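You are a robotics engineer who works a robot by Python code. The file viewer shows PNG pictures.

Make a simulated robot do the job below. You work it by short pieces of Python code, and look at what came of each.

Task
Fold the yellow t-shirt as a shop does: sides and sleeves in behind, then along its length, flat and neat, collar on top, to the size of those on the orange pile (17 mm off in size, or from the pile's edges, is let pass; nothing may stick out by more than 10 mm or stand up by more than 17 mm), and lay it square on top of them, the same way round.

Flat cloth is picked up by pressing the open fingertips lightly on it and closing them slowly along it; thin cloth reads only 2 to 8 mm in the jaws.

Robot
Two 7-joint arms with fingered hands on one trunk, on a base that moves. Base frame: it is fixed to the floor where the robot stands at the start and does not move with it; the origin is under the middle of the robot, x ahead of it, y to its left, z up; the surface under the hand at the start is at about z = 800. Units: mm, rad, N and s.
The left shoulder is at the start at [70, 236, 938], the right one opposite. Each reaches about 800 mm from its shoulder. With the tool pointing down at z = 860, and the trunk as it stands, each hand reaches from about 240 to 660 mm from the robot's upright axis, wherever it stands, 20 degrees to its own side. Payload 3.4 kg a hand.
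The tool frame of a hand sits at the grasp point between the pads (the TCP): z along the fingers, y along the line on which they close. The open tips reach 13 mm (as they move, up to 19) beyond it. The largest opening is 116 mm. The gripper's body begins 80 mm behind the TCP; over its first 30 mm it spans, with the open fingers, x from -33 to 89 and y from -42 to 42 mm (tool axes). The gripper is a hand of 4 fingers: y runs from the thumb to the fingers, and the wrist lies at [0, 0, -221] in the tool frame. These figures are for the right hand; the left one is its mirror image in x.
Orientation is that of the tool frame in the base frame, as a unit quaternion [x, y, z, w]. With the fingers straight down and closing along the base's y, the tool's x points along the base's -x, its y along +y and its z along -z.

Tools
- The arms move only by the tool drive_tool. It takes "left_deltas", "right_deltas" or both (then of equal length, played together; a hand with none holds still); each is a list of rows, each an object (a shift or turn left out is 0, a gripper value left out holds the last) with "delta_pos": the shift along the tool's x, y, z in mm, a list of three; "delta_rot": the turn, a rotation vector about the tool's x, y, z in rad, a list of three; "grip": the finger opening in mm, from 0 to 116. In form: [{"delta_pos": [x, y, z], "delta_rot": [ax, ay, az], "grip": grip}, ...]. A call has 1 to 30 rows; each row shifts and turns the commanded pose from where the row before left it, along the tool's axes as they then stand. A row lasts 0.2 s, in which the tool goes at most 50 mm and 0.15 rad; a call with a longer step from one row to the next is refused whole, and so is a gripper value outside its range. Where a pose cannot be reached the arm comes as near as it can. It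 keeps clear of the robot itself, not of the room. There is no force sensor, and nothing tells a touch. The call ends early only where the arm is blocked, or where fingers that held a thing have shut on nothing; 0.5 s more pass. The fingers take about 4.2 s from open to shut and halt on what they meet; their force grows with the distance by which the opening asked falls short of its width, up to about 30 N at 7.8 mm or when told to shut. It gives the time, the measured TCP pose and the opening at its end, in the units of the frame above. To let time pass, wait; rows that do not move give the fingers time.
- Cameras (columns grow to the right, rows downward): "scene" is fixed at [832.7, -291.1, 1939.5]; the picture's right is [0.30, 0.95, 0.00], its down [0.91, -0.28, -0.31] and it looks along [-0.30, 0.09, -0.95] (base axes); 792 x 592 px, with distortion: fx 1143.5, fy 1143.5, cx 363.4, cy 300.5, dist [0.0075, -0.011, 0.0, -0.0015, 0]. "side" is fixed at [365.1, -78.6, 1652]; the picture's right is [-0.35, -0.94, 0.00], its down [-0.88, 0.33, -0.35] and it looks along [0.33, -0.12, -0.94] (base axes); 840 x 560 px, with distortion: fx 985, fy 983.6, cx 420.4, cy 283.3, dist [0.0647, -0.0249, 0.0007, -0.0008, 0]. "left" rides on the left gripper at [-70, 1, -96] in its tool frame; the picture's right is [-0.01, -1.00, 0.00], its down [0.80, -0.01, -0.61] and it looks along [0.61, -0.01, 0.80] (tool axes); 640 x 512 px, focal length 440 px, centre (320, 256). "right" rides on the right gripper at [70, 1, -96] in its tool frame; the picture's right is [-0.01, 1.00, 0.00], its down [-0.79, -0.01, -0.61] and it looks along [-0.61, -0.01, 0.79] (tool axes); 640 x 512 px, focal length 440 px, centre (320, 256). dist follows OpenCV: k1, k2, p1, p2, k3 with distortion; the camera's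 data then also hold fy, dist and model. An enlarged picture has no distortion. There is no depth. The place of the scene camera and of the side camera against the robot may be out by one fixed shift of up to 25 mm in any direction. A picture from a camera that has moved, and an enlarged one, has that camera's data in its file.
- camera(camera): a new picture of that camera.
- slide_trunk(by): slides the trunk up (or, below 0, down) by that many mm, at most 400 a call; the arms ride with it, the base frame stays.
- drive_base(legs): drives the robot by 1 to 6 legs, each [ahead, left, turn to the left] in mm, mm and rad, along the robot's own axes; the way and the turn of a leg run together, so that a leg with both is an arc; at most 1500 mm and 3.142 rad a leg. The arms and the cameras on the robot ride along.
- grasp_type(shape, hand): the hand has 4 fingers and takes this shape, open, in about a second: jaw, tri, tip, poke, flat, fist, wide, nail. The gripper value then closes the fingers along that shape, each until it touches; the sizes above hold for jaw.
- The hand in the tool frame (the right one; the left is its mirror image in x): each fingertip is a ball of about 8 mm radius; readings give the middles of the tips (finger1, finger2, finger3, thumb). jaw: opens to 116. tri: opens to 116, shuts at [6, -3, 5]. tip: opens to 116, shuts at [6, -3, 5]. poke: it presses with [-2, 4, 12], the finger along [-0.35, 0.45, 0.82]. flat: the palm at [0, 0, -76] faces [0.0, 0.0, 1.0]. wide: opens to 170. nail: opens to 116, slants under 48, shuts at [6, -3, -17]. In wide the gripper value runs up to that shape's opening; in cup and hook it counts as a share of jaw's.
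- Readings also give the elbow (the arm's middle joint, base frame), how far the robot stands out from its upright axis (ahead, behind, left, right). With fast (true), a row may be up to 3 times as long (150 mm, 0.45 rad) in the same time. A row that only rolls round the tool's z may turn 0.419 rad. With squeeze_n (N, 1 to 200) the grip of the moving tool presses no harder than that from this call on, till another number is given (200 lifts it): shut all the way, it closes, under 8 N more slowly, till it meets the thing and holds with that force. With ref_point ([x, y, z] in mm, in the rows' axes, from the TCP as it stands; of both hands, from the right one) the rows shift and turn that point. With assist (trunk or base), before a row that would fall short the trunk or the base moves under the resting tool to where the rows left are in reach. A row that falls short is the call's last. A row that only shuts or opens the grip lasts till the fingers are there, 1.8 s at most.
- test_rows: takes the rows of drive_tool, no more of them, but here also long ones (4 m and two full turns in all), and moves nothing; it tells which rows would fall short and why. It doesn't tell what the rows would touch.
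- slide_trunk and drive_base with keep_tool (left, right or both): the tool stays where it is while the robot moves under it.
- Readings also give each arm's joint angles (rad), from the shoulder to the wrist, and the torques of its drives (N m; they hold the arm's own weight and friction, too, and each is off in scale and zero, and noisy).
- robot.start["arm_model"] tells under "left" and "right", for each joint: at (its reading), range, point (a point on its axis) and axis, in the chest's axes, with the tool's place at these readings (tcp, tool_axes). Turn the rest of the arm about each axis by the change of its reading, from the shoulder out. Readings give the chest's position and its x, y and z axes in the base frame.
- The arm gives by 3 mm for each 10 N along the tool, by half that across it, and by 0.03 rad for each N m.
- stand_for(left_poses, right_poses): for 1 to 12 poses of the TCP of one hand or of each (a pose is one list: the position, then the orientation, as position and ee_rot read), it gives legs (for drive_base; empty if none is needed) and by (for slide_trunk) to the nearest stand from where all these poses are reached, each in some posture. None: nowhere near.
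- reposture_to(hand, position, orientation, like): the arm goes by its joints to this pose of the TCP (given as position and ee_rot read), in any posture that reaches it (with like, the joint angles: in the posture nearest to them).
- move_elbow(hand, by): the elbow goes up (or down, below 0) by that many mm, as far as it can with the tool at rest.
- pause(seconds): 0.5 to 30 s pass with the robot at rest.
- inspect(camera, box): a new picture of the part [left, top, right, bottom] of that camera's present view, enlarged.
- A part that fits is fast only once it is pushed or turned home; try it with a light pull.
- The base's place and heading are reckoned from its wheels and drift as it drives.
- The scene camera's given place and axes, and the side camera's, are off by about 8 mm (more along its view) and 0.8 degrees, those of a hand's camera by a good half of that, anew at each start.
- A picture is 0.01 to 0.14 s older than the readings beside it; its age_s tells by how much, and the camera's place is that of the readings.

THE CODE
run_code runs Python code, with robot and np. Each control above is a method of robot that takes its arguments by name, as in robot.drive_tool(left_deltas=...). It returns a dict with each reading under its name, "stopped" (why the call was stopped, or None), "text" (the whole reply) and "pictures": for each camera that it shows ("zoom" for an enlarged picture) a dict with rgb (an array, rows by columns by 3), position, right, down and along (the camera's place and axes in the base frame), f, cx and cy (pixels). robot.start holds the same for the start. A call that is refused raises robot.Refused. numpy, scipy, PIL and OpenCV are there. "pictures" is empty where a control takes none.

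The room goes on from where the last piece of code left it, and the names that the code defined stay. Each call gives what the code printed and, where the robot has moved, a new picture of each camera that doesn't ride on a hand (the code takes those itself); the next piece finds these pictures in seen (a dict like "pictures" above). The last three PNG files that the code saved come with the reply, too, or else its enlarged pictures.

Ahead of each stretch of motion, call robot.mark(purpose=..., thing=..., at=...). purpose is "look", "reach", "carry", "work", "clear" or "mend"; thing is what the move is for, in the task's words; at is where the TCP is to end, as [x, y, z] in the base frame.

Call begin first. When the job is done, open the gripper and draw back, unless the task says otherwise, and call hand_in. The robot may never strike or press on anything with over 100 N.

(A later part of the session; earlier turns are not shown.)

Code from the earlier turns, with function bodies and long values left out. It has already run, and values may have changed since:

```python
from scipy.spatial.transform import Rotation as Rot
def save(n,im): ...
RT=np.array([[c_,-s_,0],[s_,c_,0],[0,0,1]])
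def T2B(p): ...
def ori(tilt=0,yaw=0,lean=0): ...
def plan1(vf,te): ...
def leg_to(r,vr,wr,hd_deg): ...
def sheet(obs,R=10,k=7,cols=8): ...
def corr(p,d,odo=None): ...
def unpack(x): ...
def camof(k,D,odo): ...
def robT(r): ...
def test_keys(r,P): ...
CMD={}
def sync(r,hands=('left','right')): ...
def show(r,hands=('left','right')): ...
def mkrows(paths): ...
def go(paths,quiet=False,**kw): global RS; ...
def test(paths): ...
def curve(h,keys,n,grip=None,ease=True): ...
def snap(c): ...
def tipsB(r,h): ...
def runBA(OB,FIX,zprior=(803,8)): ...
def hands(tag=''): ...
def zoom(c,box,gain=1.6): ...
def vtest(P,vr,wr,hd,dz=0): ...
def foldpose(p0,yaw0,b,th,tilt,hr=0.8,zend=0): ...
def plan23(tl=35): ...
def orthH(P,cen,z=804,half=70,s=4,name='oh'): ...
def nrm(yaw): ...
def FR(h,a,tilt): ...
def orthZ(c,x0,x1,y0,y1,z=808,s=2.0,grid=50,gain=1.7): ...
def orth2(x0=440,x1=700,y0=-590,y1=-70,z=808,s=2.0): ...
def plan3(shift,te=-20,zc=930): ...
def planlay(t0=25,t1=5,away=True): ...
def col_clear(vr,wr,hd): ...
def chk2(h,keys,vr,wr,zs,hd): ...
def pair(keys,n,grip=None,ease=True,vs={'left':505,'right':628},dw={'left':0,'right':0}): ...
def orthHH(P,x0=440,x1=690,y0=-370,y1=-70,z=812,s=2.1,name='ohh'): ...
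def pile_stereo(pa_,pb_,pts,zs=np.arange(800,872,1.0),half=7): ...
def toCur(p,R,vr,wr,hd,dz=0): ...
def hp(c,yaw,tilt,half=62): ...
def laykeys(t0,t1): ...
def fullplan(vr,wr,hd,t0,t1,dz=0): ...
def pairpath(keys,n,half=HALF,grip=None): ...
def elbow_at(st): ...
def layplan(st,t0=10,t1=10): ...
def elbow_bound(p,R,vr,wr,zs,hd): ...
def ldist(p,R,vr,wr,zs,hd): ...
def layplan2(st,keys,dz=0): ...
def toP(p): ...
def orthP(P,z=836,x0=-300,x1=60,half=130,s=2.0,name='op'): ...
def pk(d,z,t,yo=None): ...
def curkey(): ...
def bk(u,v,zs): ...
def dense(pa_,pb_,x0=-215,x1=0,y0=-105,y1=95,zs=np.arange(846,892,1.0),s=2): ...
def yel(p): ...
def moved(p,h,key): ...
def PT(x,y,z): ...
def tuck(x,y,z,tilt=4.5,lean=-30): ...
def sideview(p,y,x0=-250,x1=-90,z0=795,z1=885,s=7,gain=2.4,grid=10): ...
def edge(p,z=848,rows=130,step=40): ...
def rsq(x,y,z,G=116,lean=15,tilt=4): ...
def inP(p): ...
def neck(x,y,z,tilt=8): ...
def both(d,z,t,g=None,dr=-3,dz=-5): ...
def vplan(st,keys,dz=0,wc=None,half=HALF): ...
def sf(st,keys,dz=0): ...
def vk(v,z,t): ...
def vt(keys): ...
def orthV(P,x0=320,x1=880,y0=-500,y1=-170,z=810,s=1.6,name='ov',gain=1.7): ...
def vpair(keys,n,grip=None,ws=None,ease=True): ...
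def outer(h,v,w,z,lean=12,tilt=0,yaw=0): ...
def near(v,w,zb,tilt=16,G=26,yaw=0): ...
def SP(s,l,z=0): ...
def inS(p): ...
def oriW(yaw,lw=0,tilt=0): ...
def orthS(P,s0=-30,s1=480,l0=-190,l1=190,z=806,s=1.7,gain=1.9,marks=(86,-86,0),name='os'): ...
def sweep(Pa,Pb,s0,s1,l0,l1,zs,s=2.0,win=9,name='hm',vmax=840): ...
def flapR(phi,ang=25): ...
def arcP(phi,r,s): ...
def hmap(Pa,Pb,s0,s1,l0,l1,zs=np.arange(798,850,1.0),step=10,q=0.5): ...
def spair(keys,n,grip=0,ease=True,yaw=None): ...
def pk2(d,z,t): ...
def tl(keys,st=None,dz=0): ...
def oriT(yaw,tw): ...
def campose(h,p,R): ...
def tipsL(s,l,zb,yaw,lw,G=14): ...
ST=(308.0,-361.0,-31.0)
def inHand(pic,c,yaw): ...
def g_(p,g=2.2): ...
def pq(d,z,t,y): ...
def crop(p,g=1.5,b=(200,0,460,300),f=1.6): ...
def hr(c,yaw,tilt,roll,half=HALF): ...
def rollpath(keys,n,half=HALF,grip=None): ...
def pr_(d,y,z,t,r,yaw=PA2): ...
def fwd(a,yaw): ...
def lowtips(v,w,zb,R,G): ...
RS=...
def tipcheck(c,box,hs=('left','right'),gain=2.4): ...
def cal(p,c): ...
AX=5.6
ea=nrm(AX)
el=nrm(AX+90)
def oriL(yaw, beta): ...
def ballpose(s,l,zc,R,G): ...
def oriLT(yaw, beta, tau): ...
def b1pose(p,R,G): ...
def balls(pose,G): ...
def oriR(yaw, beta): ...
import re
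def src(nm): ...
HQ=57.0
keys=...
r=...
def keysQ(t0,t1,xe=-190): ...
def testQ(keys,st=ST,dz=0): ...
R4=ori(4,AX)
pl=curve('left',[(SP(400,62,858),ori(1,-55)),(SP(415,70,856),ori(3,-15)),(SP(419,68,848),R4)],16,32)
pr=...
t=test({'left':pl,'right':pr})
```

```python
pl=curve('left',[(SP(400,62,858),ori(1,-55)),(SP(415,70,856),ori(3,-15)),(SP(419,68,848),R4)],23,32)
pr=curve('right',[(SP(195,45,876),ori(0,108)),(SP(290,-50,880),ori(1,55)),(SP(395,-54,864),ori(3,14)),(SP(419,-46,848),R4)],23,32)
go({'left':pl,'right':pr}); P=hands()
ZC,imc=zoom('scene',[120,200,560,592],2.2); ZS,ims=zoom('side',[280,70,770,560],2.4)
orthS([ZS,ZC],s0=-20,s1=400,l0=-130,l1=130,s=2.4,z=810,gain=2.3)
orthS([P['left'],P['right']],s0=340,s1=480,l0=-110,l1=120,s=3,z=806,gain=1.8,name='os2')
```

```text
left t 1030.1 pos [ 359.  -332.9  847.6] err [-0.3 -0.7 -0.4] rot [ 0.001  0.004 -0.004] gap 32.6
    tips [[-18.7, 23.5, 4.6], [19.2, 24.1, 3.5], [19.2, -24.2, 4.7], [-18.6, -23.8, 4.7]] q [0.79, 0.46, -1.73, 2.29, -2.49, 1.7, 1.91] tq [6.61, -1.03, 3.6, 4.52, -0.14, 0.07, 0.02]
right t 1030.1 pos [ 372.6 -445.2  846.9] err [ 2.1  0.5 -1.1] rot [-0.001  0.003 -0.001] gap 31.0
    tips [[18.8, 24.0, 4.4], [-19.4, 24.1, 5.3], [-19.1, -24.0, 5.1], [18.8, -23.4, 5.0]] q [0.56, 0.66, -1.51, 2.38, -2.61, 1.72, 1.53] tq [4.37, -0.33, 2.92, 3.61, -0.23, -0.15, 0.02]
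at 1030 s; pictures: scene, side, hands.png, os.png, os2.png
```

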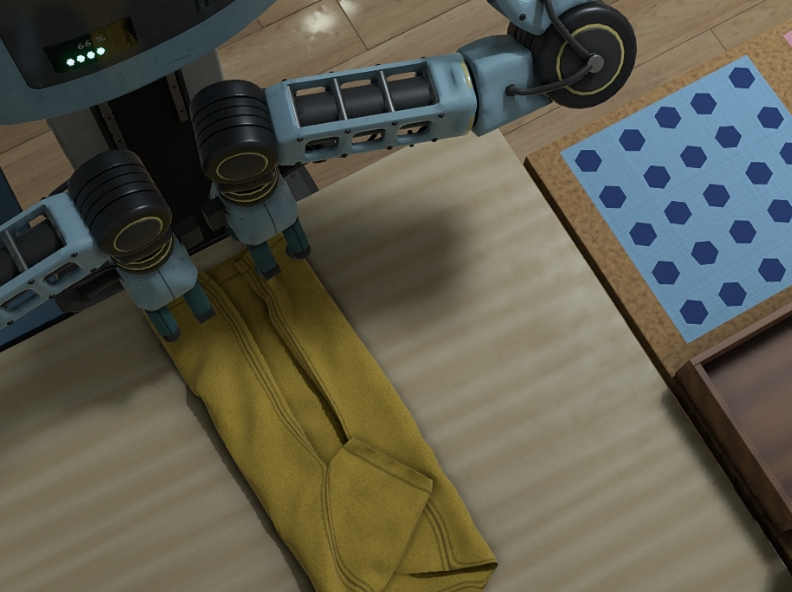

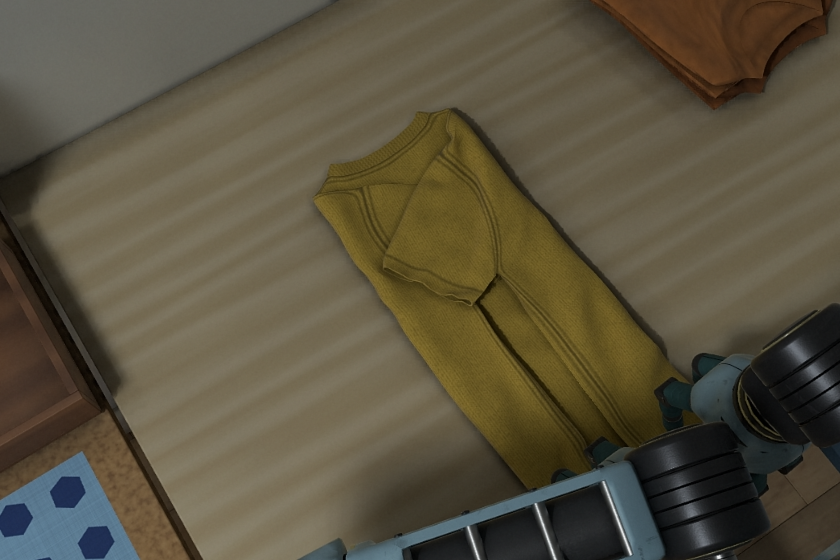

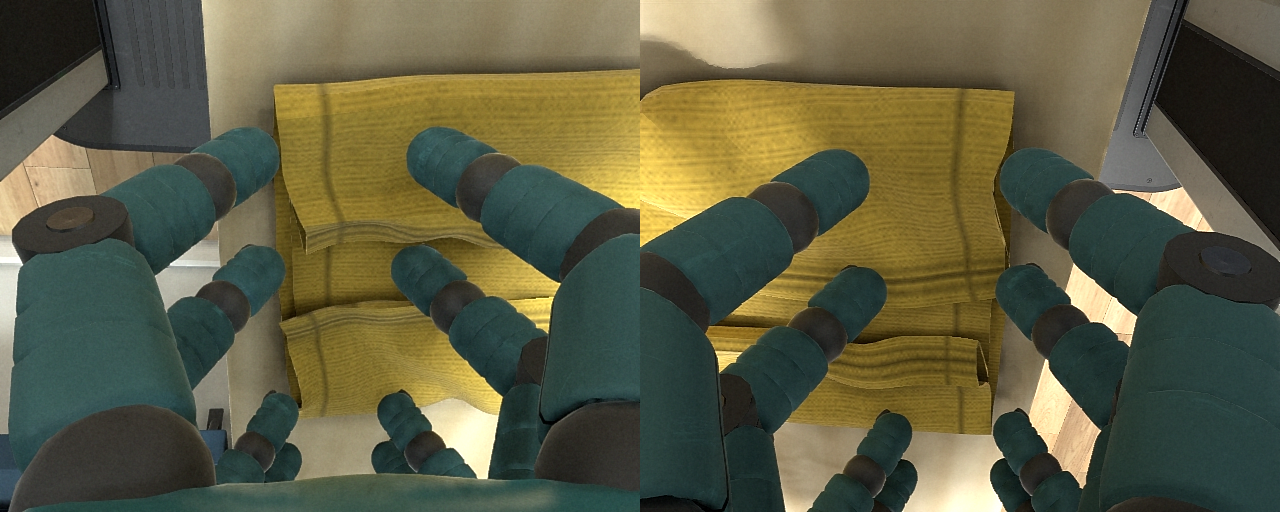

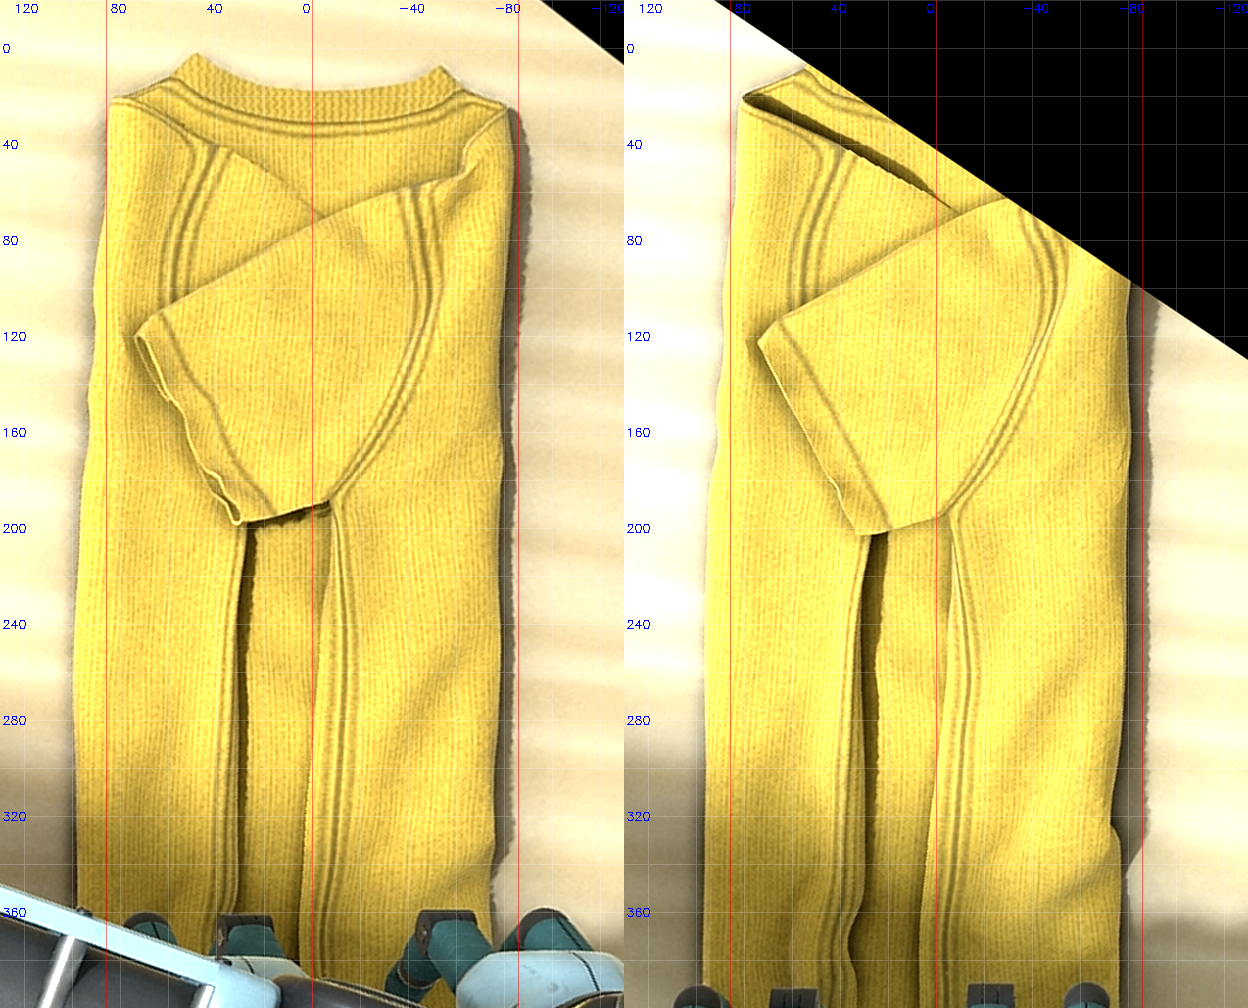

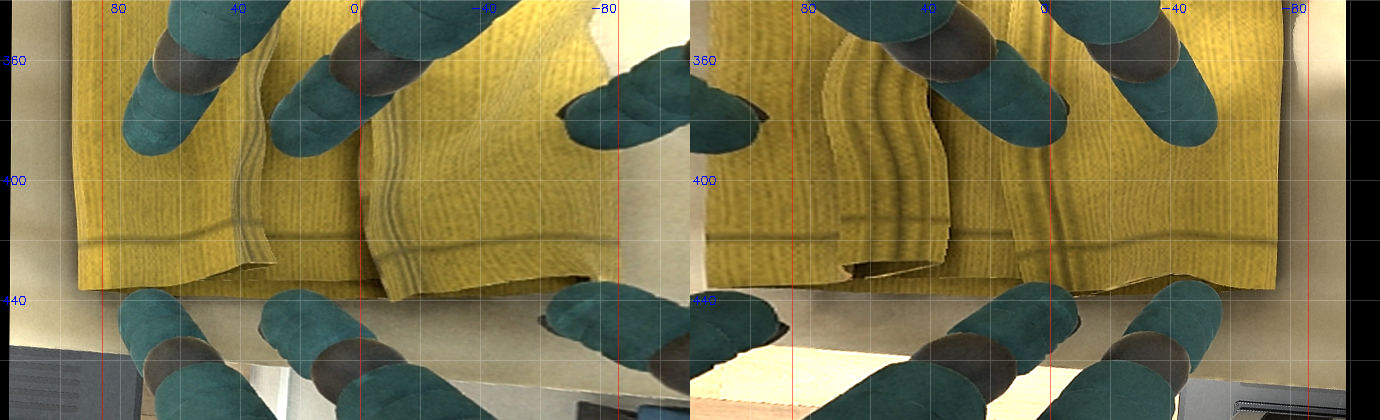

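```python
GH={'left':SP(423.0,66,815.0),'right':SP(423.0,-46,814.0)}
paths={'left':[(GH['left']+[0,0,z]+el*dl,R4,32) for z,dl in ((26,6),(18,8),(12,7),(7,3.5),(3,1),(0.6,0),(0,0))],
       'right':[(GH['right']+[0,0,z],R4,32) for z in (26,18,12,7,3,0.6,0)]}
for h in GH: paths[h]+=[(GH[h]+ea*d+[0,0,z],R4,0) for d,z in ((2.5,0),(5,0),(7.5,0),(10,0.1),(12,0.3),(13.2,0.6),(13.6,1),(13.5,1.1),(13.6,1.2))]
t=test(paths); print(t)
if 'every row' in t:
    go(paths); Ph=hands('a')
    robot.mark(purpose='work',thing='yellow t-shirt, fold it along its length, hem to shoulders',at=T2B(SP(60,57,840)).tolist())
    go({h:[(GH[h]+ea*d+[0,0,z],ori(t_,AX),0) for d,z,t_ in ((13.5,5,4),(14,12,3),(16,22,2),(19,34,1),(23,44,0))] for h in GH})
    Ph=hands()
    save('z1',np.hstack([zoom('left',[190,100,460,400],1.9)[1],zoom('right',[180,120,450,420],1.9)[1]]))
```

```text
every row is in reach
left t 1033.6 pos [ 368.7 -334.5  817.3] err [-0.4 -1.3  1.1] rot [-0.002 -0.002 -0.003] gap 0.0
    tips [[-19.7, 8.1, 4.5], [19.2, 8.1, 6.2], [18.3, -7.2, 4.5], [-18.1, -7.6, 5.1]] q [0.77, 0.47, -1.75, 2.2, -2.54, 1.61, 1.87] tq [5.28, -0.13, 2.6, 3.26, 0.11, 0.13, -0.04]
right t 1033.6 pos [ 382.4 -443.8  816.4] err [2.4 1.  1.2] rot [ 0.002 -0.     0.   ] gap 0.0
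    tips [[19.7, 9.0, 4.6], [-18.8, 9.1, 6.1], [-19.1, -8.0, 4.7], [18.2, -6.9, 4.4]] q [0.55, 0.66, -1.53, 2.28, -2.64, 1.62, 1.48] tq [3.27, 1.33, 1.79, 1.96, -0.09, 0.22, 0.11]
left t 1035.4 pos [ 378.4 -333.6  858.8] err [-0.  -1.2 -0.2] rot [-0.002 -0.004 -0.004] gap 0.0
    tips [[-19.7, 8.1, 4.5], [19.2, 8.1, 6.2], [18.3, -7.2, 4.5], [-18.1, -7.6, 5.1]] q [0.82, 0.48, -1.63, 2.26, -2.35, 1.68, 1.83] tq [8.18, -1.19, 3.95, 3.98, 0.07, 0.16, -0.03]
right t 1035.4 pos [ 391.9 -443.5  857.4] err [ 2.5  0.3 -0.6] rot [0.    0.003 0.001] gap 0.0
    tips [[19.7, 9.0, 4.6], [-18.8, 9.1, 6.1], [-19.1, -8.0, 4.7], [18.2, -6.9, 4.4]] q [0.6, 0.64, -1.42, 2.33, -2.44, 1.73, 1.47] tq [5.69, -0.36, 3.65, 3.62, 0.03, 0.01, 0.09]
at 1035 s; pictures: scene, side, handsa.png, hands.png, z1.png
```

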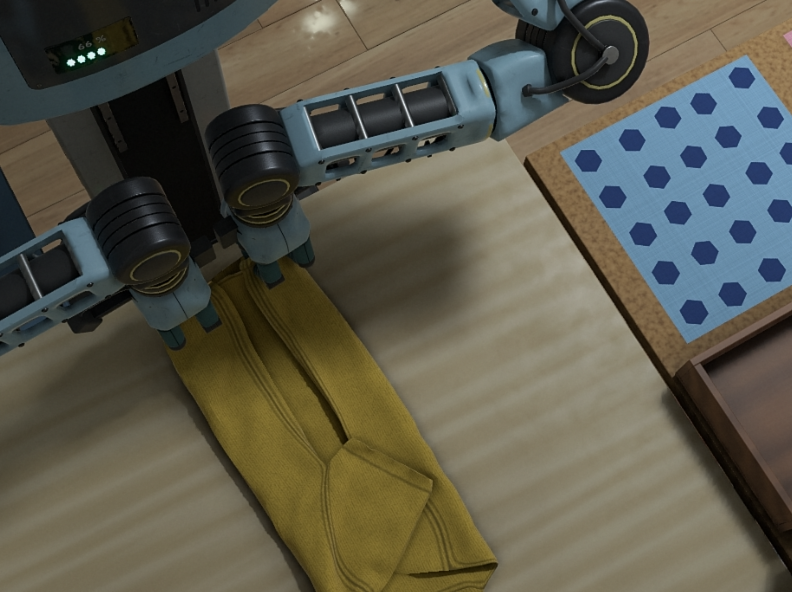

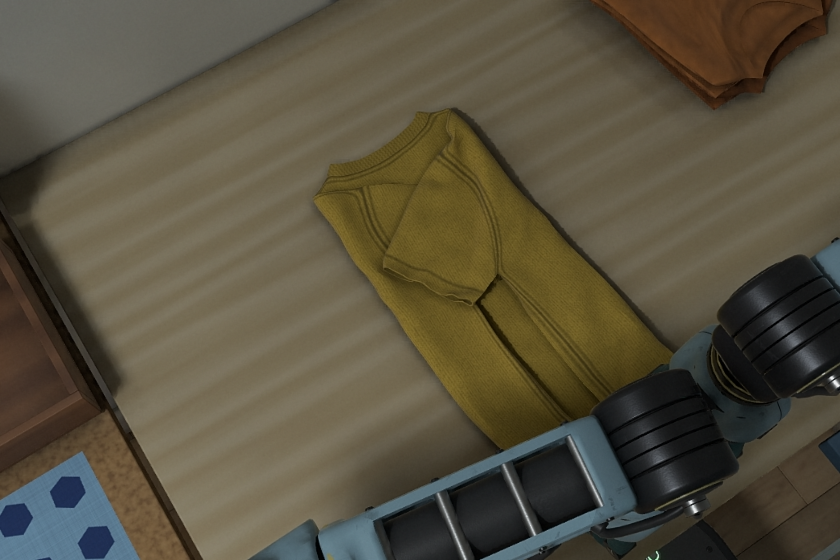

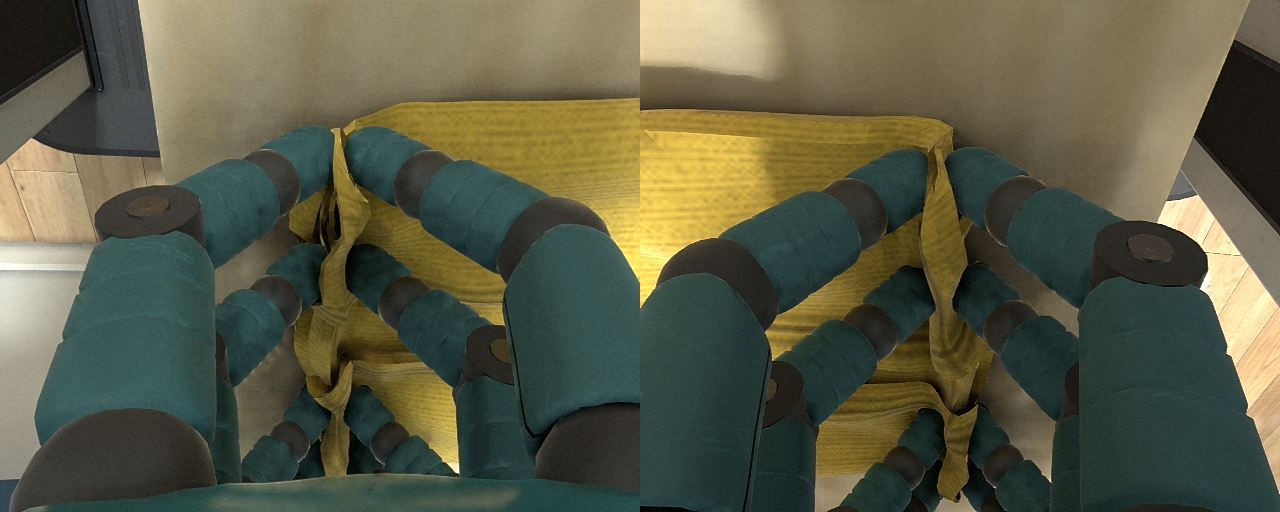

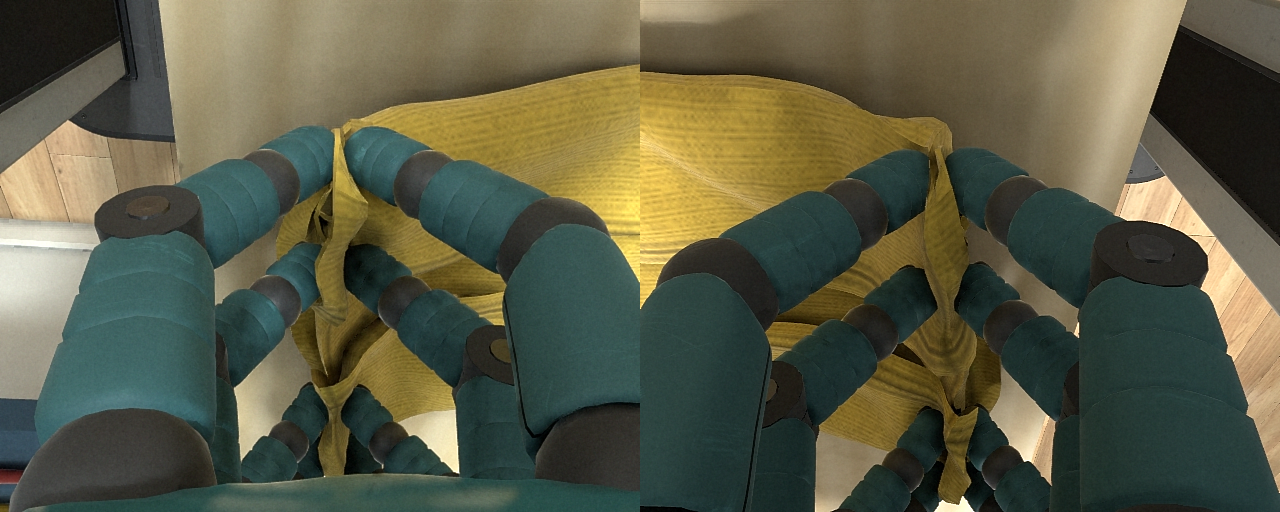

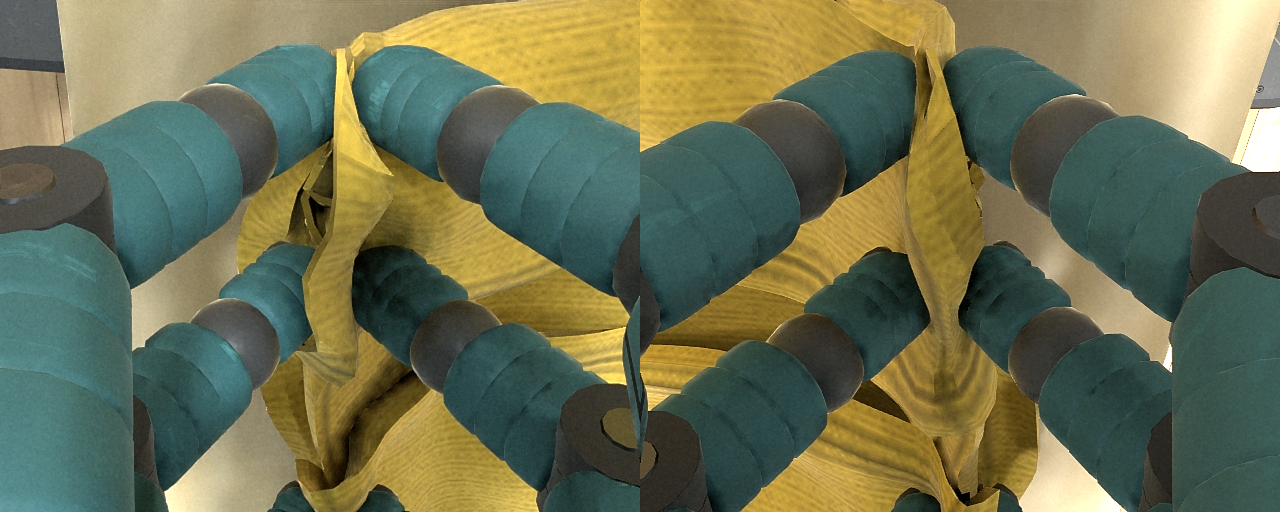

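```python
HALF_H=np.linalg.norm(CMD['left'][0]-CMD['right'][0])/2
k0=curkey(); print(inS(k0[0]),k0,HALF_H)
paths=pairpath([k0,(SP(372,10,892),AX,0),(SP(340,10,920),AX-0.3,0)],7,half=HALF_H,grip=0)
t=test(paths); print(t)
if 'every row' in t:
    go(paths); Ph=hands()
    save('z1',np.hstack([zoom('left',[190,100,460,400],1.9)[1],zoom('right',[180,120,450,420],1.9)[1]]))
    save('zs',zoom('side',[540,330,800,560],2.4)[1])
```

```text
[400.  10.] (array([ 383.933, -388.081,  858.5  ]), np.float64(5.599999999999966), np.float64(0.0)) 56.00223209837263
every row is in reach
left t 1037.5 pos [ 437.9 -328.   919.6] err [-0.6 -1.5 -0.4] rot [ 0.003 -0.003 -0.006] gap 0.0
    tips [[-19.7, 8.1, 4.5], [19.2, 8.1, 6.2], [18.3, -7.2, 4.5], [-18.1, -7.6, 5.1]] q [0.95, 0.49, -1.44, 2.24, -2.12, 1.76, 1.72] tq [8.62, -1.12, 4.24, 2.99, -0.2, 0.01, 0.04]
right t 1037.5 pos [ 451.3 -437.5  918.7] err [ 2.4  0.5 -1.3] rot [ 0.     0.006 -0.002] gap 0.0
    tips [[19.7, 9.0, 4.6], [-19.0, 10.2, 4.5], [-18.7, -7.1, 4.1], [18.2, -6.9, 4.4]] q [0.87, 0.61, -1.34, 2.28, -2.13, 1.78, 1.47] tq [7.21, 0.28, 4.93, 2.57, -0.04, 0.0, 0.11]
at 1040 s; pictures: scene, side, hands.png, z1.png, zs.png
```

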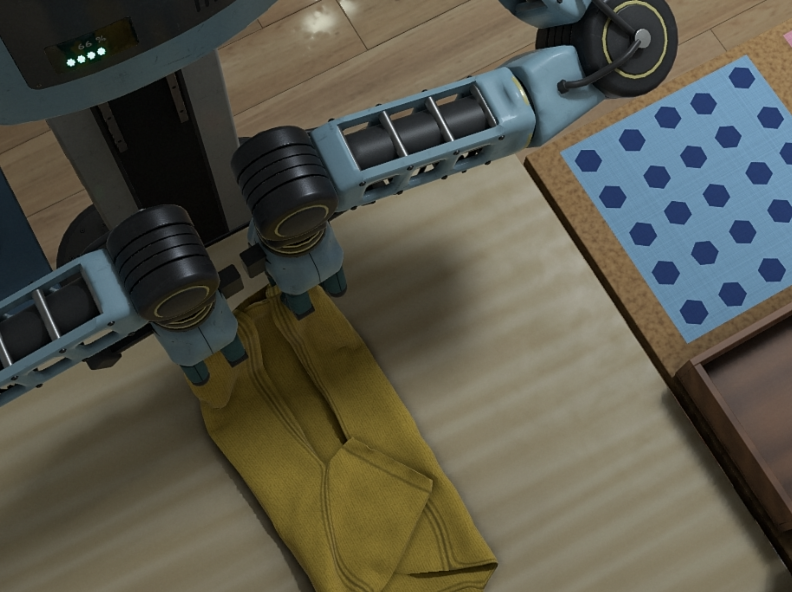

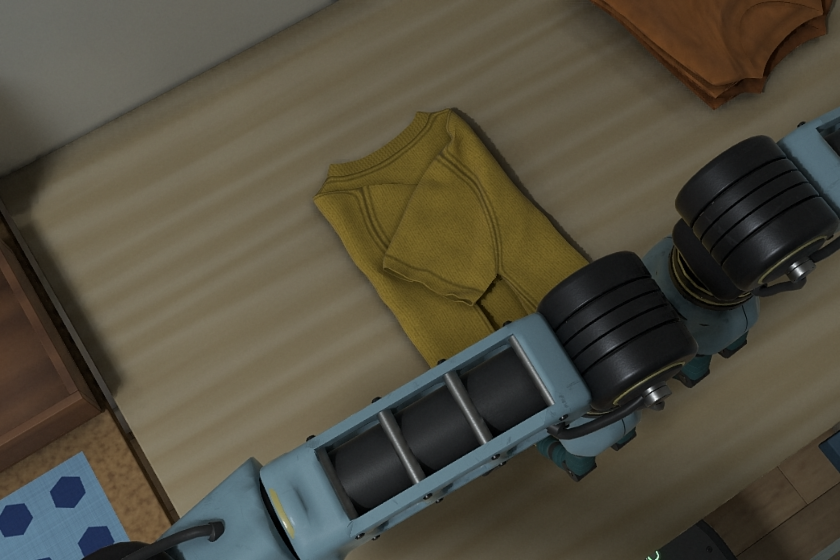

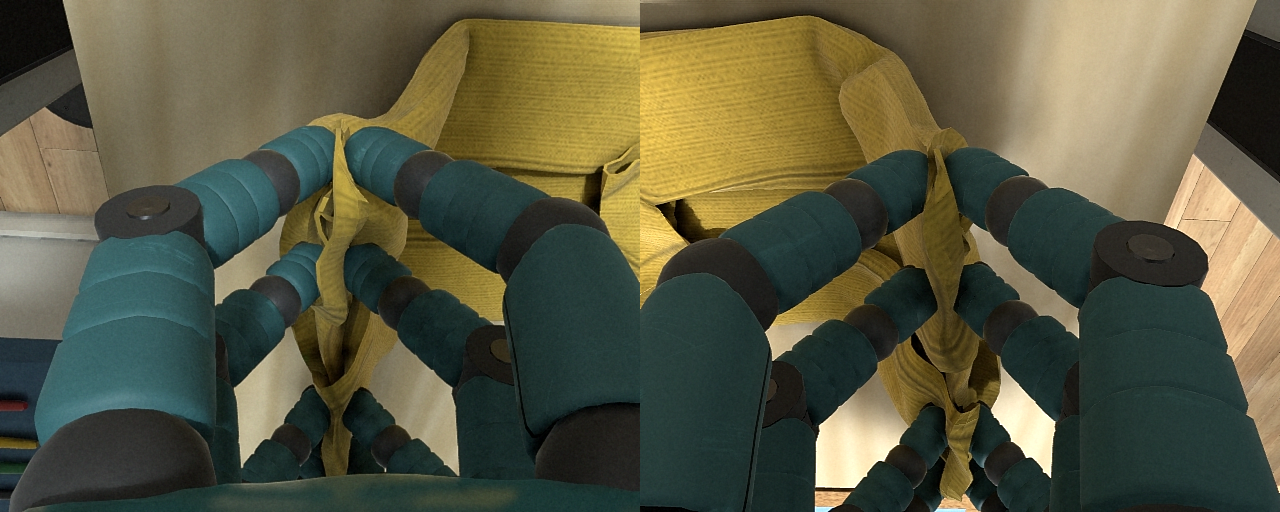

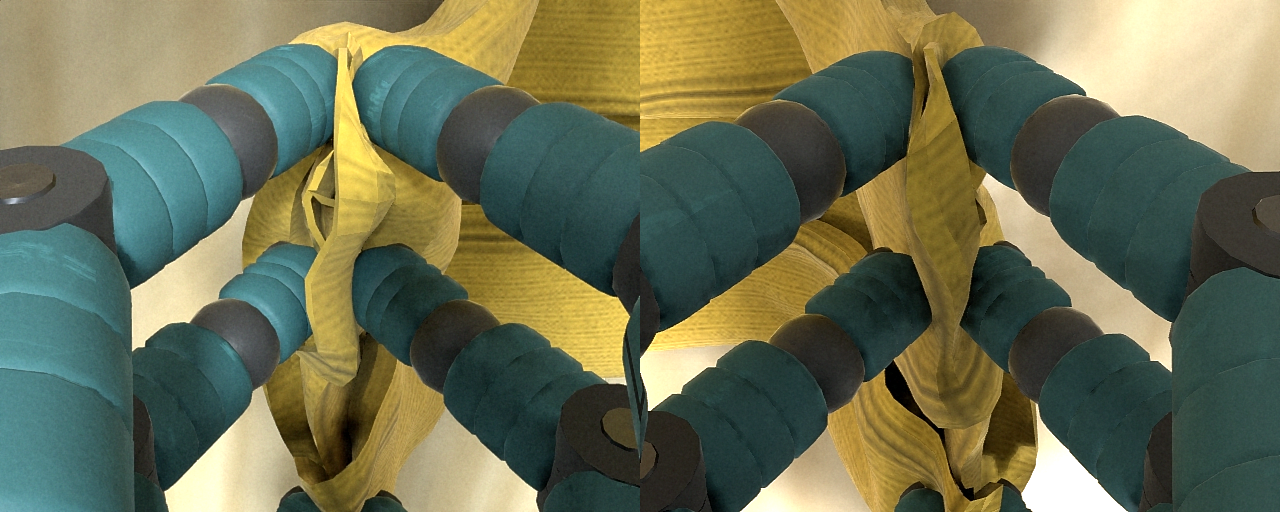

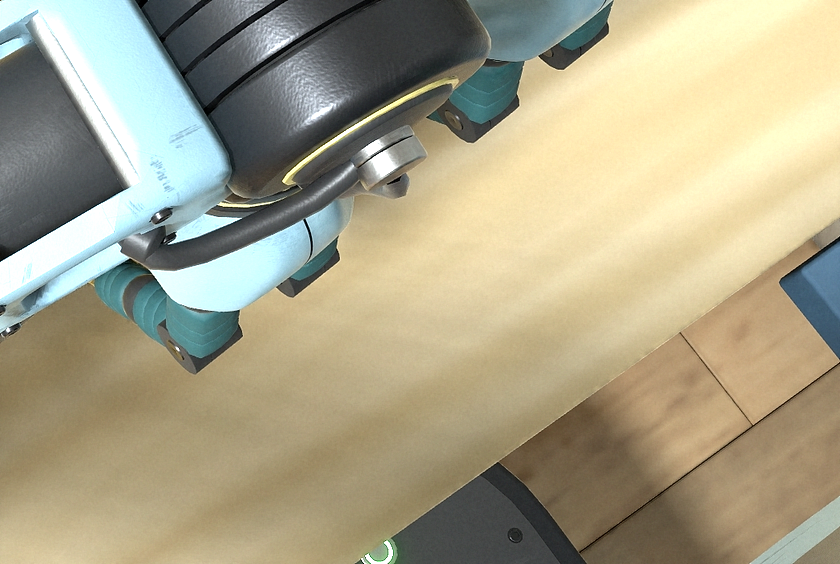

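```python
v0,w0,_,h0=robT(RS); dy=-1.0
a_=SP(340,10)[:2]; b_=SP(232,8)[:2]; Rz=Rot.from_euler('z',dy,degrees=True).as_matrix()[:2,:2]
nb=b_+Rz@(np.array([v0,w0])-a_); STF=(nb[0],nb[1],h0+dy); print(STF,col_clear(*STF)); leg=leg_to(RS,*STF); print(leg)
YH=AX-2.4
keys=[(SP(160,6,932),AX-1.8,-2),(SP(112,4.5,908),YH,-5),(SP(88,3.5,868),YH,-6),(SP(82,3,849),YH,-5),(SP(0,0,830),YH,4),(SP(28,1,815),YH,-8)]
P={h:[toCur(*hp(*k,HALF_H)[h],*STF) for k in keys] for h in ('left','right')}
t=test({h:[p+(0,) for p in P[h]] for h in P}); print(t)
if 'every row' in t:
    RS=robot.drive_base(legs=[leg]); print(RS['stopped'],robT(RS)); sync(RS); show(RS)
    k0=curkey(); print(inS(k0[0]),k0)
    Z,im=tipcheck('scene',[200,300,480,560]); save('tc',im)
    Ph=hands(); orthS([Ph['left'],Ph['right']],s0=100,s1=340,l0=-130,l1=130,s=2.4,z=810,gain=1.7)
```

```text
(np.float64(261.5347209110939), np.float64(-359.8994574241373), np.float64(0.33639552411359075)) (147, 73)
[108.06456746103105, 12.032161900421542, -0.017453292519943292]
every row is in reach
None (np.float64(261.80474272906775), np.float64(-355.8404792664357), 1244.2, np.float64(0.19047993385194492))
left t 1046.2 pos [ 547.5 -319.7  919.9] err [0. 0. 0.] rot [0. 0. 0.] gap 0.0
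    tips [[-19.7, 8.1, 4.5], [19.2, 8.1, 6.2], [18.3, -7.2, 4.5], [-18.1, -7.6, 5.1]] q [0.95, 0.49, -1.44, 2.24, -2.12, 1.76, 1.72] tq [9.38, -0.6, 4.9, 2.98, -0.06, 0.02, -0.04]
right t 1046.2 pos [ 558.7 -429.1  919.1] err [0. 0. 0.] rot [0. 0. 0.] gap 0.0
    tips [[19.1, 7.8, 4.6], [-19.0, 10.2, 4.5], [-18.7, -7.1, 4.1], [18.2, -6.9, 4.4]] q [0.87, 0.61, -1.34, 2.28, -2.13, 1.78, 1.47] tq [7.41, 0.32, 4.96, 2.17, -0.02, -0.14, 0.04]
[230.3   7.1] (array([ 553.094, -374.369,  919.5  ]), np.float64(5.87137032801067), np.float64(0.34377364575770897))
at 1047 s; pictures: scene, side, tc.png, hands.png, os.png
```

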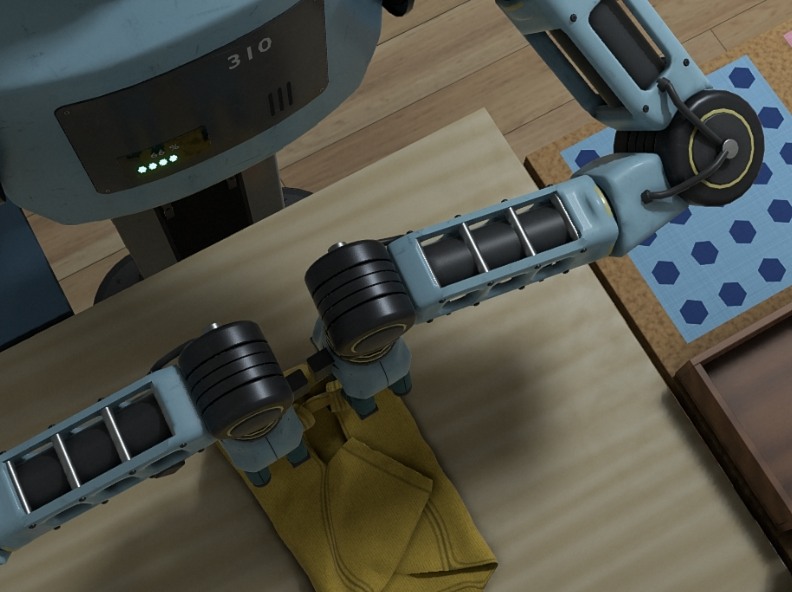

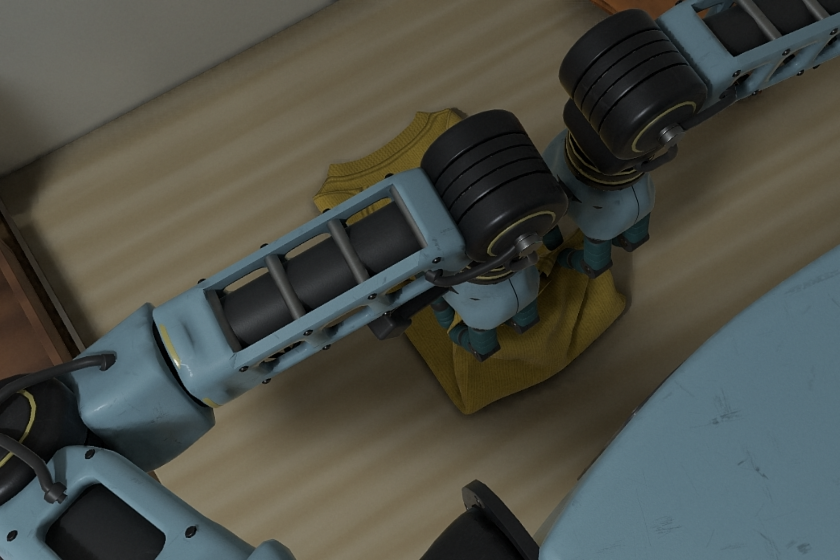

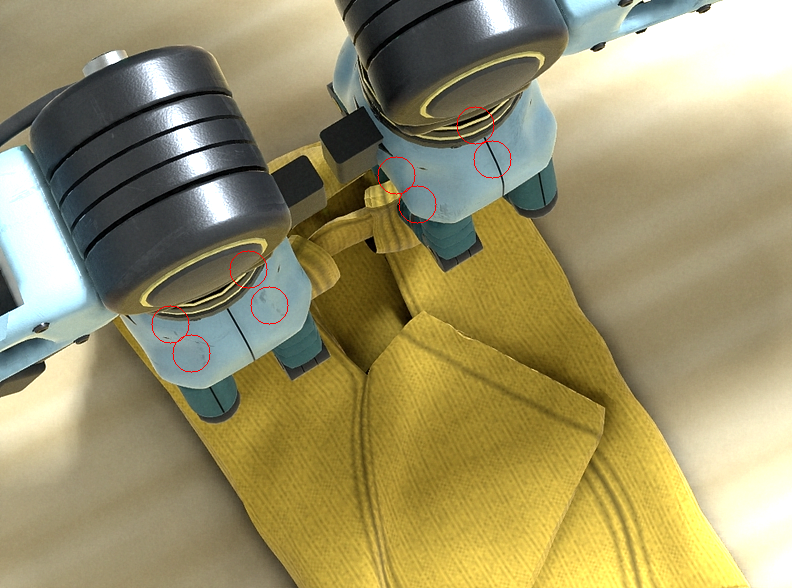

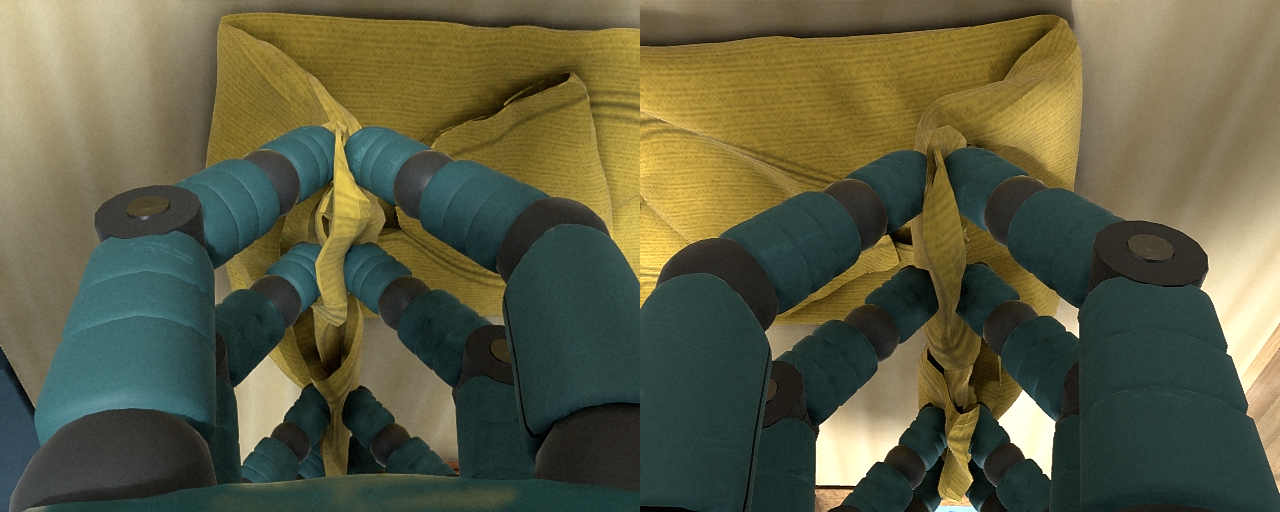

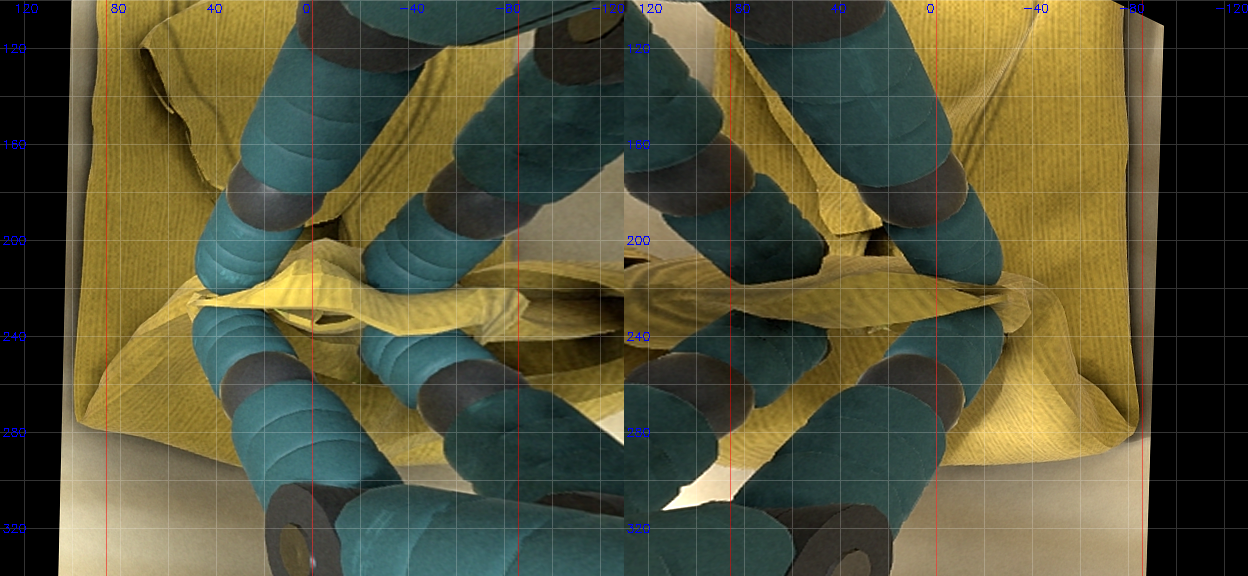

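```python
HALF_H=np.linalg.norm(CMD['left'][0]-CMD['right'][0])/2+0.5
paths=pairpath([curkey(),(SP(165,6,922),AX-1.5,-2),(SP(116,4.5,900),YH,-5),(SP(90,3.5,866),YH,-6),(SP(84,3,849),YH,-5)],15,half=HALF_H,grip=0)
t=test(paths); print(t)
if 'every row' in t:
    go(paths)
    Ph=hands(); ZS,is_=zoom('side',[290,90,640,400],2.4); ZC,ic=zoom('scene',[220,370,530,592],2.2)
    orthS([ZS,ZC],s0=-20,s1=280,s=2.5,l0=-125,l1=125,z=815,gain=2.3)
    orthS([Ph['left'],Ph['right']],s0=-20,s1=200,l0=-110,l1=110,z=812,s=2.7,gain=1.7,name='os2')
```

```text
every row is in reach
left t 1056.0 pos [ 696.7 -308.5  849. ] err [0.7 0.3 0. ] rot [0.002 0.002 0.002] gap 0.0
    tips [[-19.2, 7.6, 5.6], [19.2, 8.1, 6.2], [18.1, -6.6, 4.4], [-18.1, -7.6, 5.1]] q [0.99, 0.38, -1.38, 1.54, -2.02, 1.54, 1.18] tq [12.66, -0.98, 5.11, 2.48, -0.01, 0.19, -0.03]
right t 1056.0 pos [ 702.7 -419.8  849.8] err [ 0.5 -0.2  0.8] rot [ 0.003 -0.002  0.004] gap 0.0
    tips [[19.4, 8.8, 4.3], [-19.0, 10.2, 4.5], [-18.7, -7.1, 4.1], [18.2, -6.9, 4.4]] q [0.94, 0.4, -1.31, 1.54, -2.07, 1.58, 1.02] tq [10.96, -0.37, 5.59, 2.4, -0.01, 0.02, 0.11]
at 1058 s; pictures: scene, side, hands.png, os.png, os2.png
```

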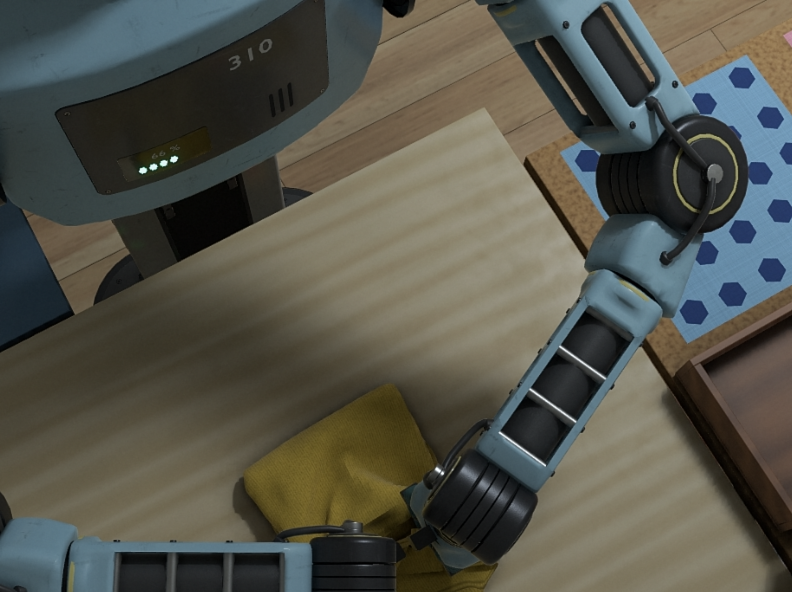

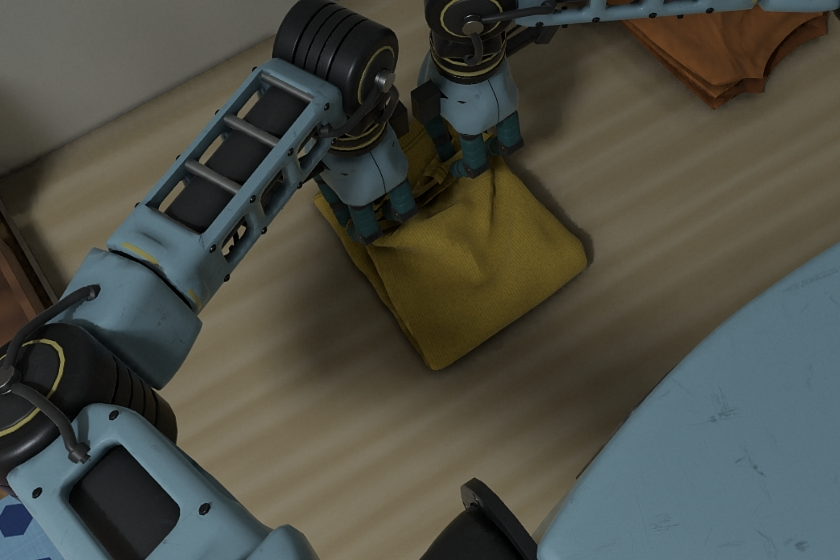

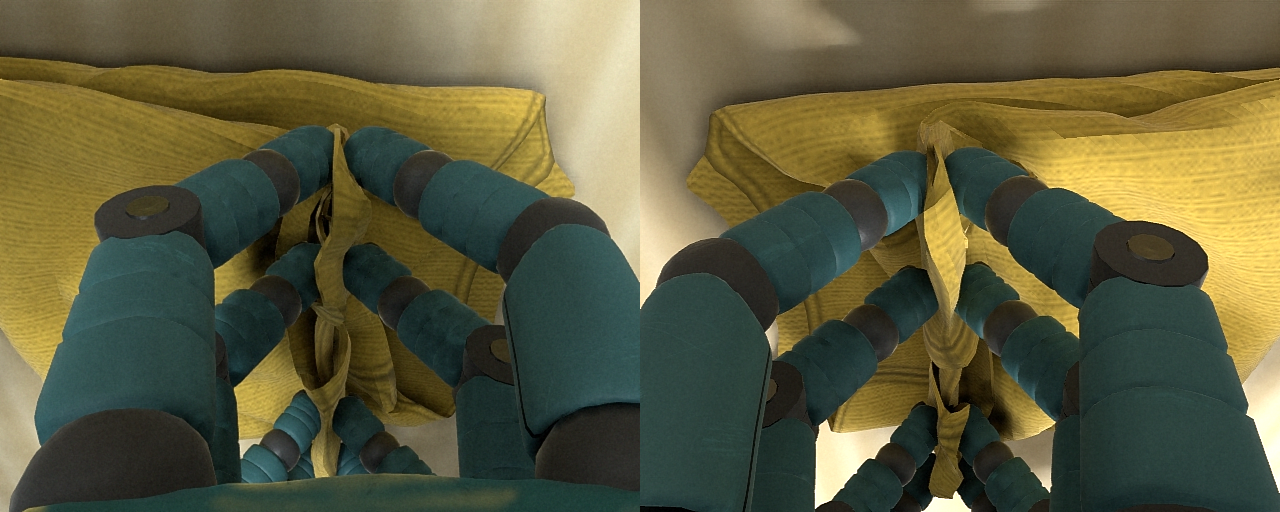

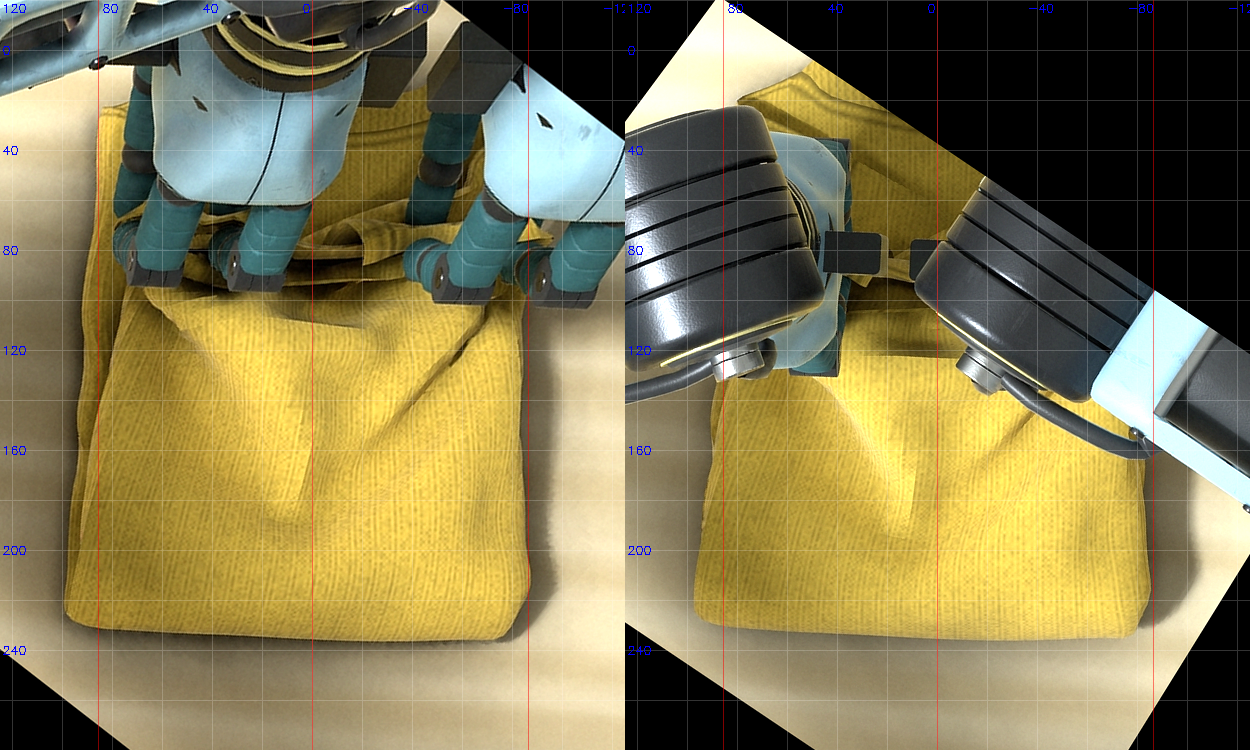

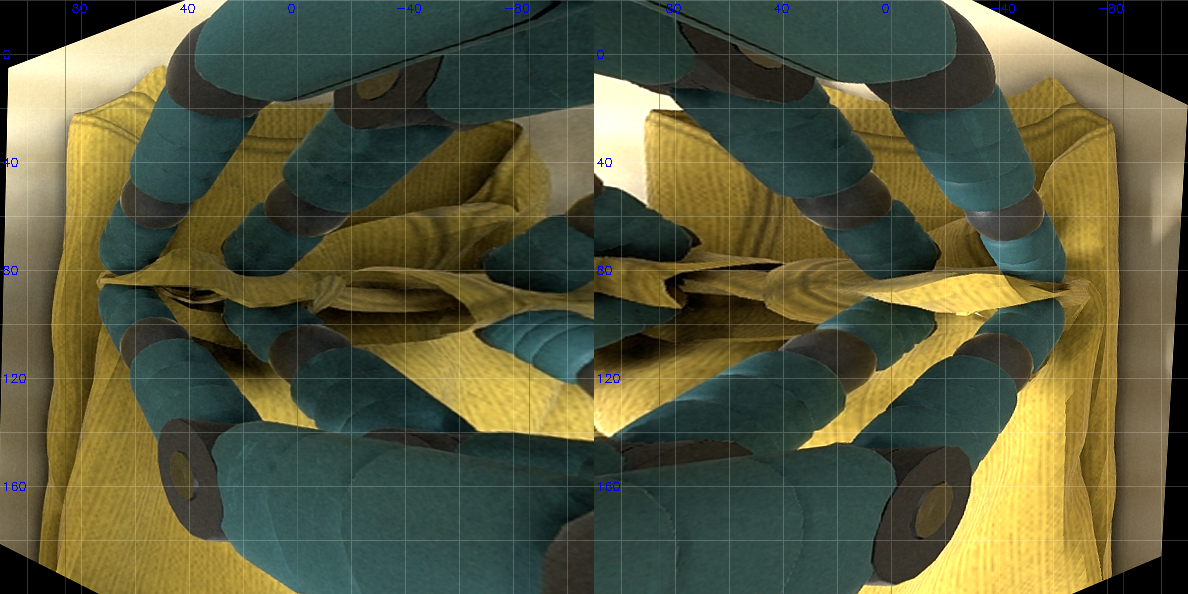

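```python
paths=pairpath([curkey(),(SP(72,2.6,847),YH,-3),(SP(62,2.2,843),YH,0)],6,half=HALF_H+1,grip=0)
go(paths)
Ph=hands(); ZS,is_=zoom('side',[290,90,640,400],2.4); ZC,ic=zoom('scene',[220,370,530,592],2.2)
orthS([ZS,ZC],s0=-20,s1=280,s=2.5,l0=-125,l1=125,z=815,gain=2.3); save('zs',is_)
```

```text
left t 1063.5 pos [ 718.3 -306.3  843. ] err [ 0.4  0.2 -0. ] rot [-0.002 -0.001  0.003] gap 0.0
    tips [[-18.9, 7.1, 4.8], [19.2, 8.1, 6.2], [18.4, -7.1, 5.4], [-18.1, -7.6, 5.1]] q [1.0, 0.39, -1.4, 1.52, -2.1, 1.48, 1.18] tq [11.93, -0.39, 5.52, 2.82, -0.17, 0.03, -0.04]
right t 1063.5 pos [ 723.8 -419.2  843.9] err [-0.4  0.1  0.9] rot [-0.    -0.003  0.006] gap 0.0
    tips [[19.4, 8.8, 4.3], [-19.0, 10.2, 4.5], [-18.7, -7.1, 4.1], [18.2, -6.9, 4.4]] q [0.95, 0.39, -1.33, 1.52, -2.14, 1.52, 1.02] tq [10.32, -0.43, 5.26, 2.39, -0.23, -0.14, 0.11]
at 1065 s; pictures: scene, side, hands.png, os.png, zs.png
```

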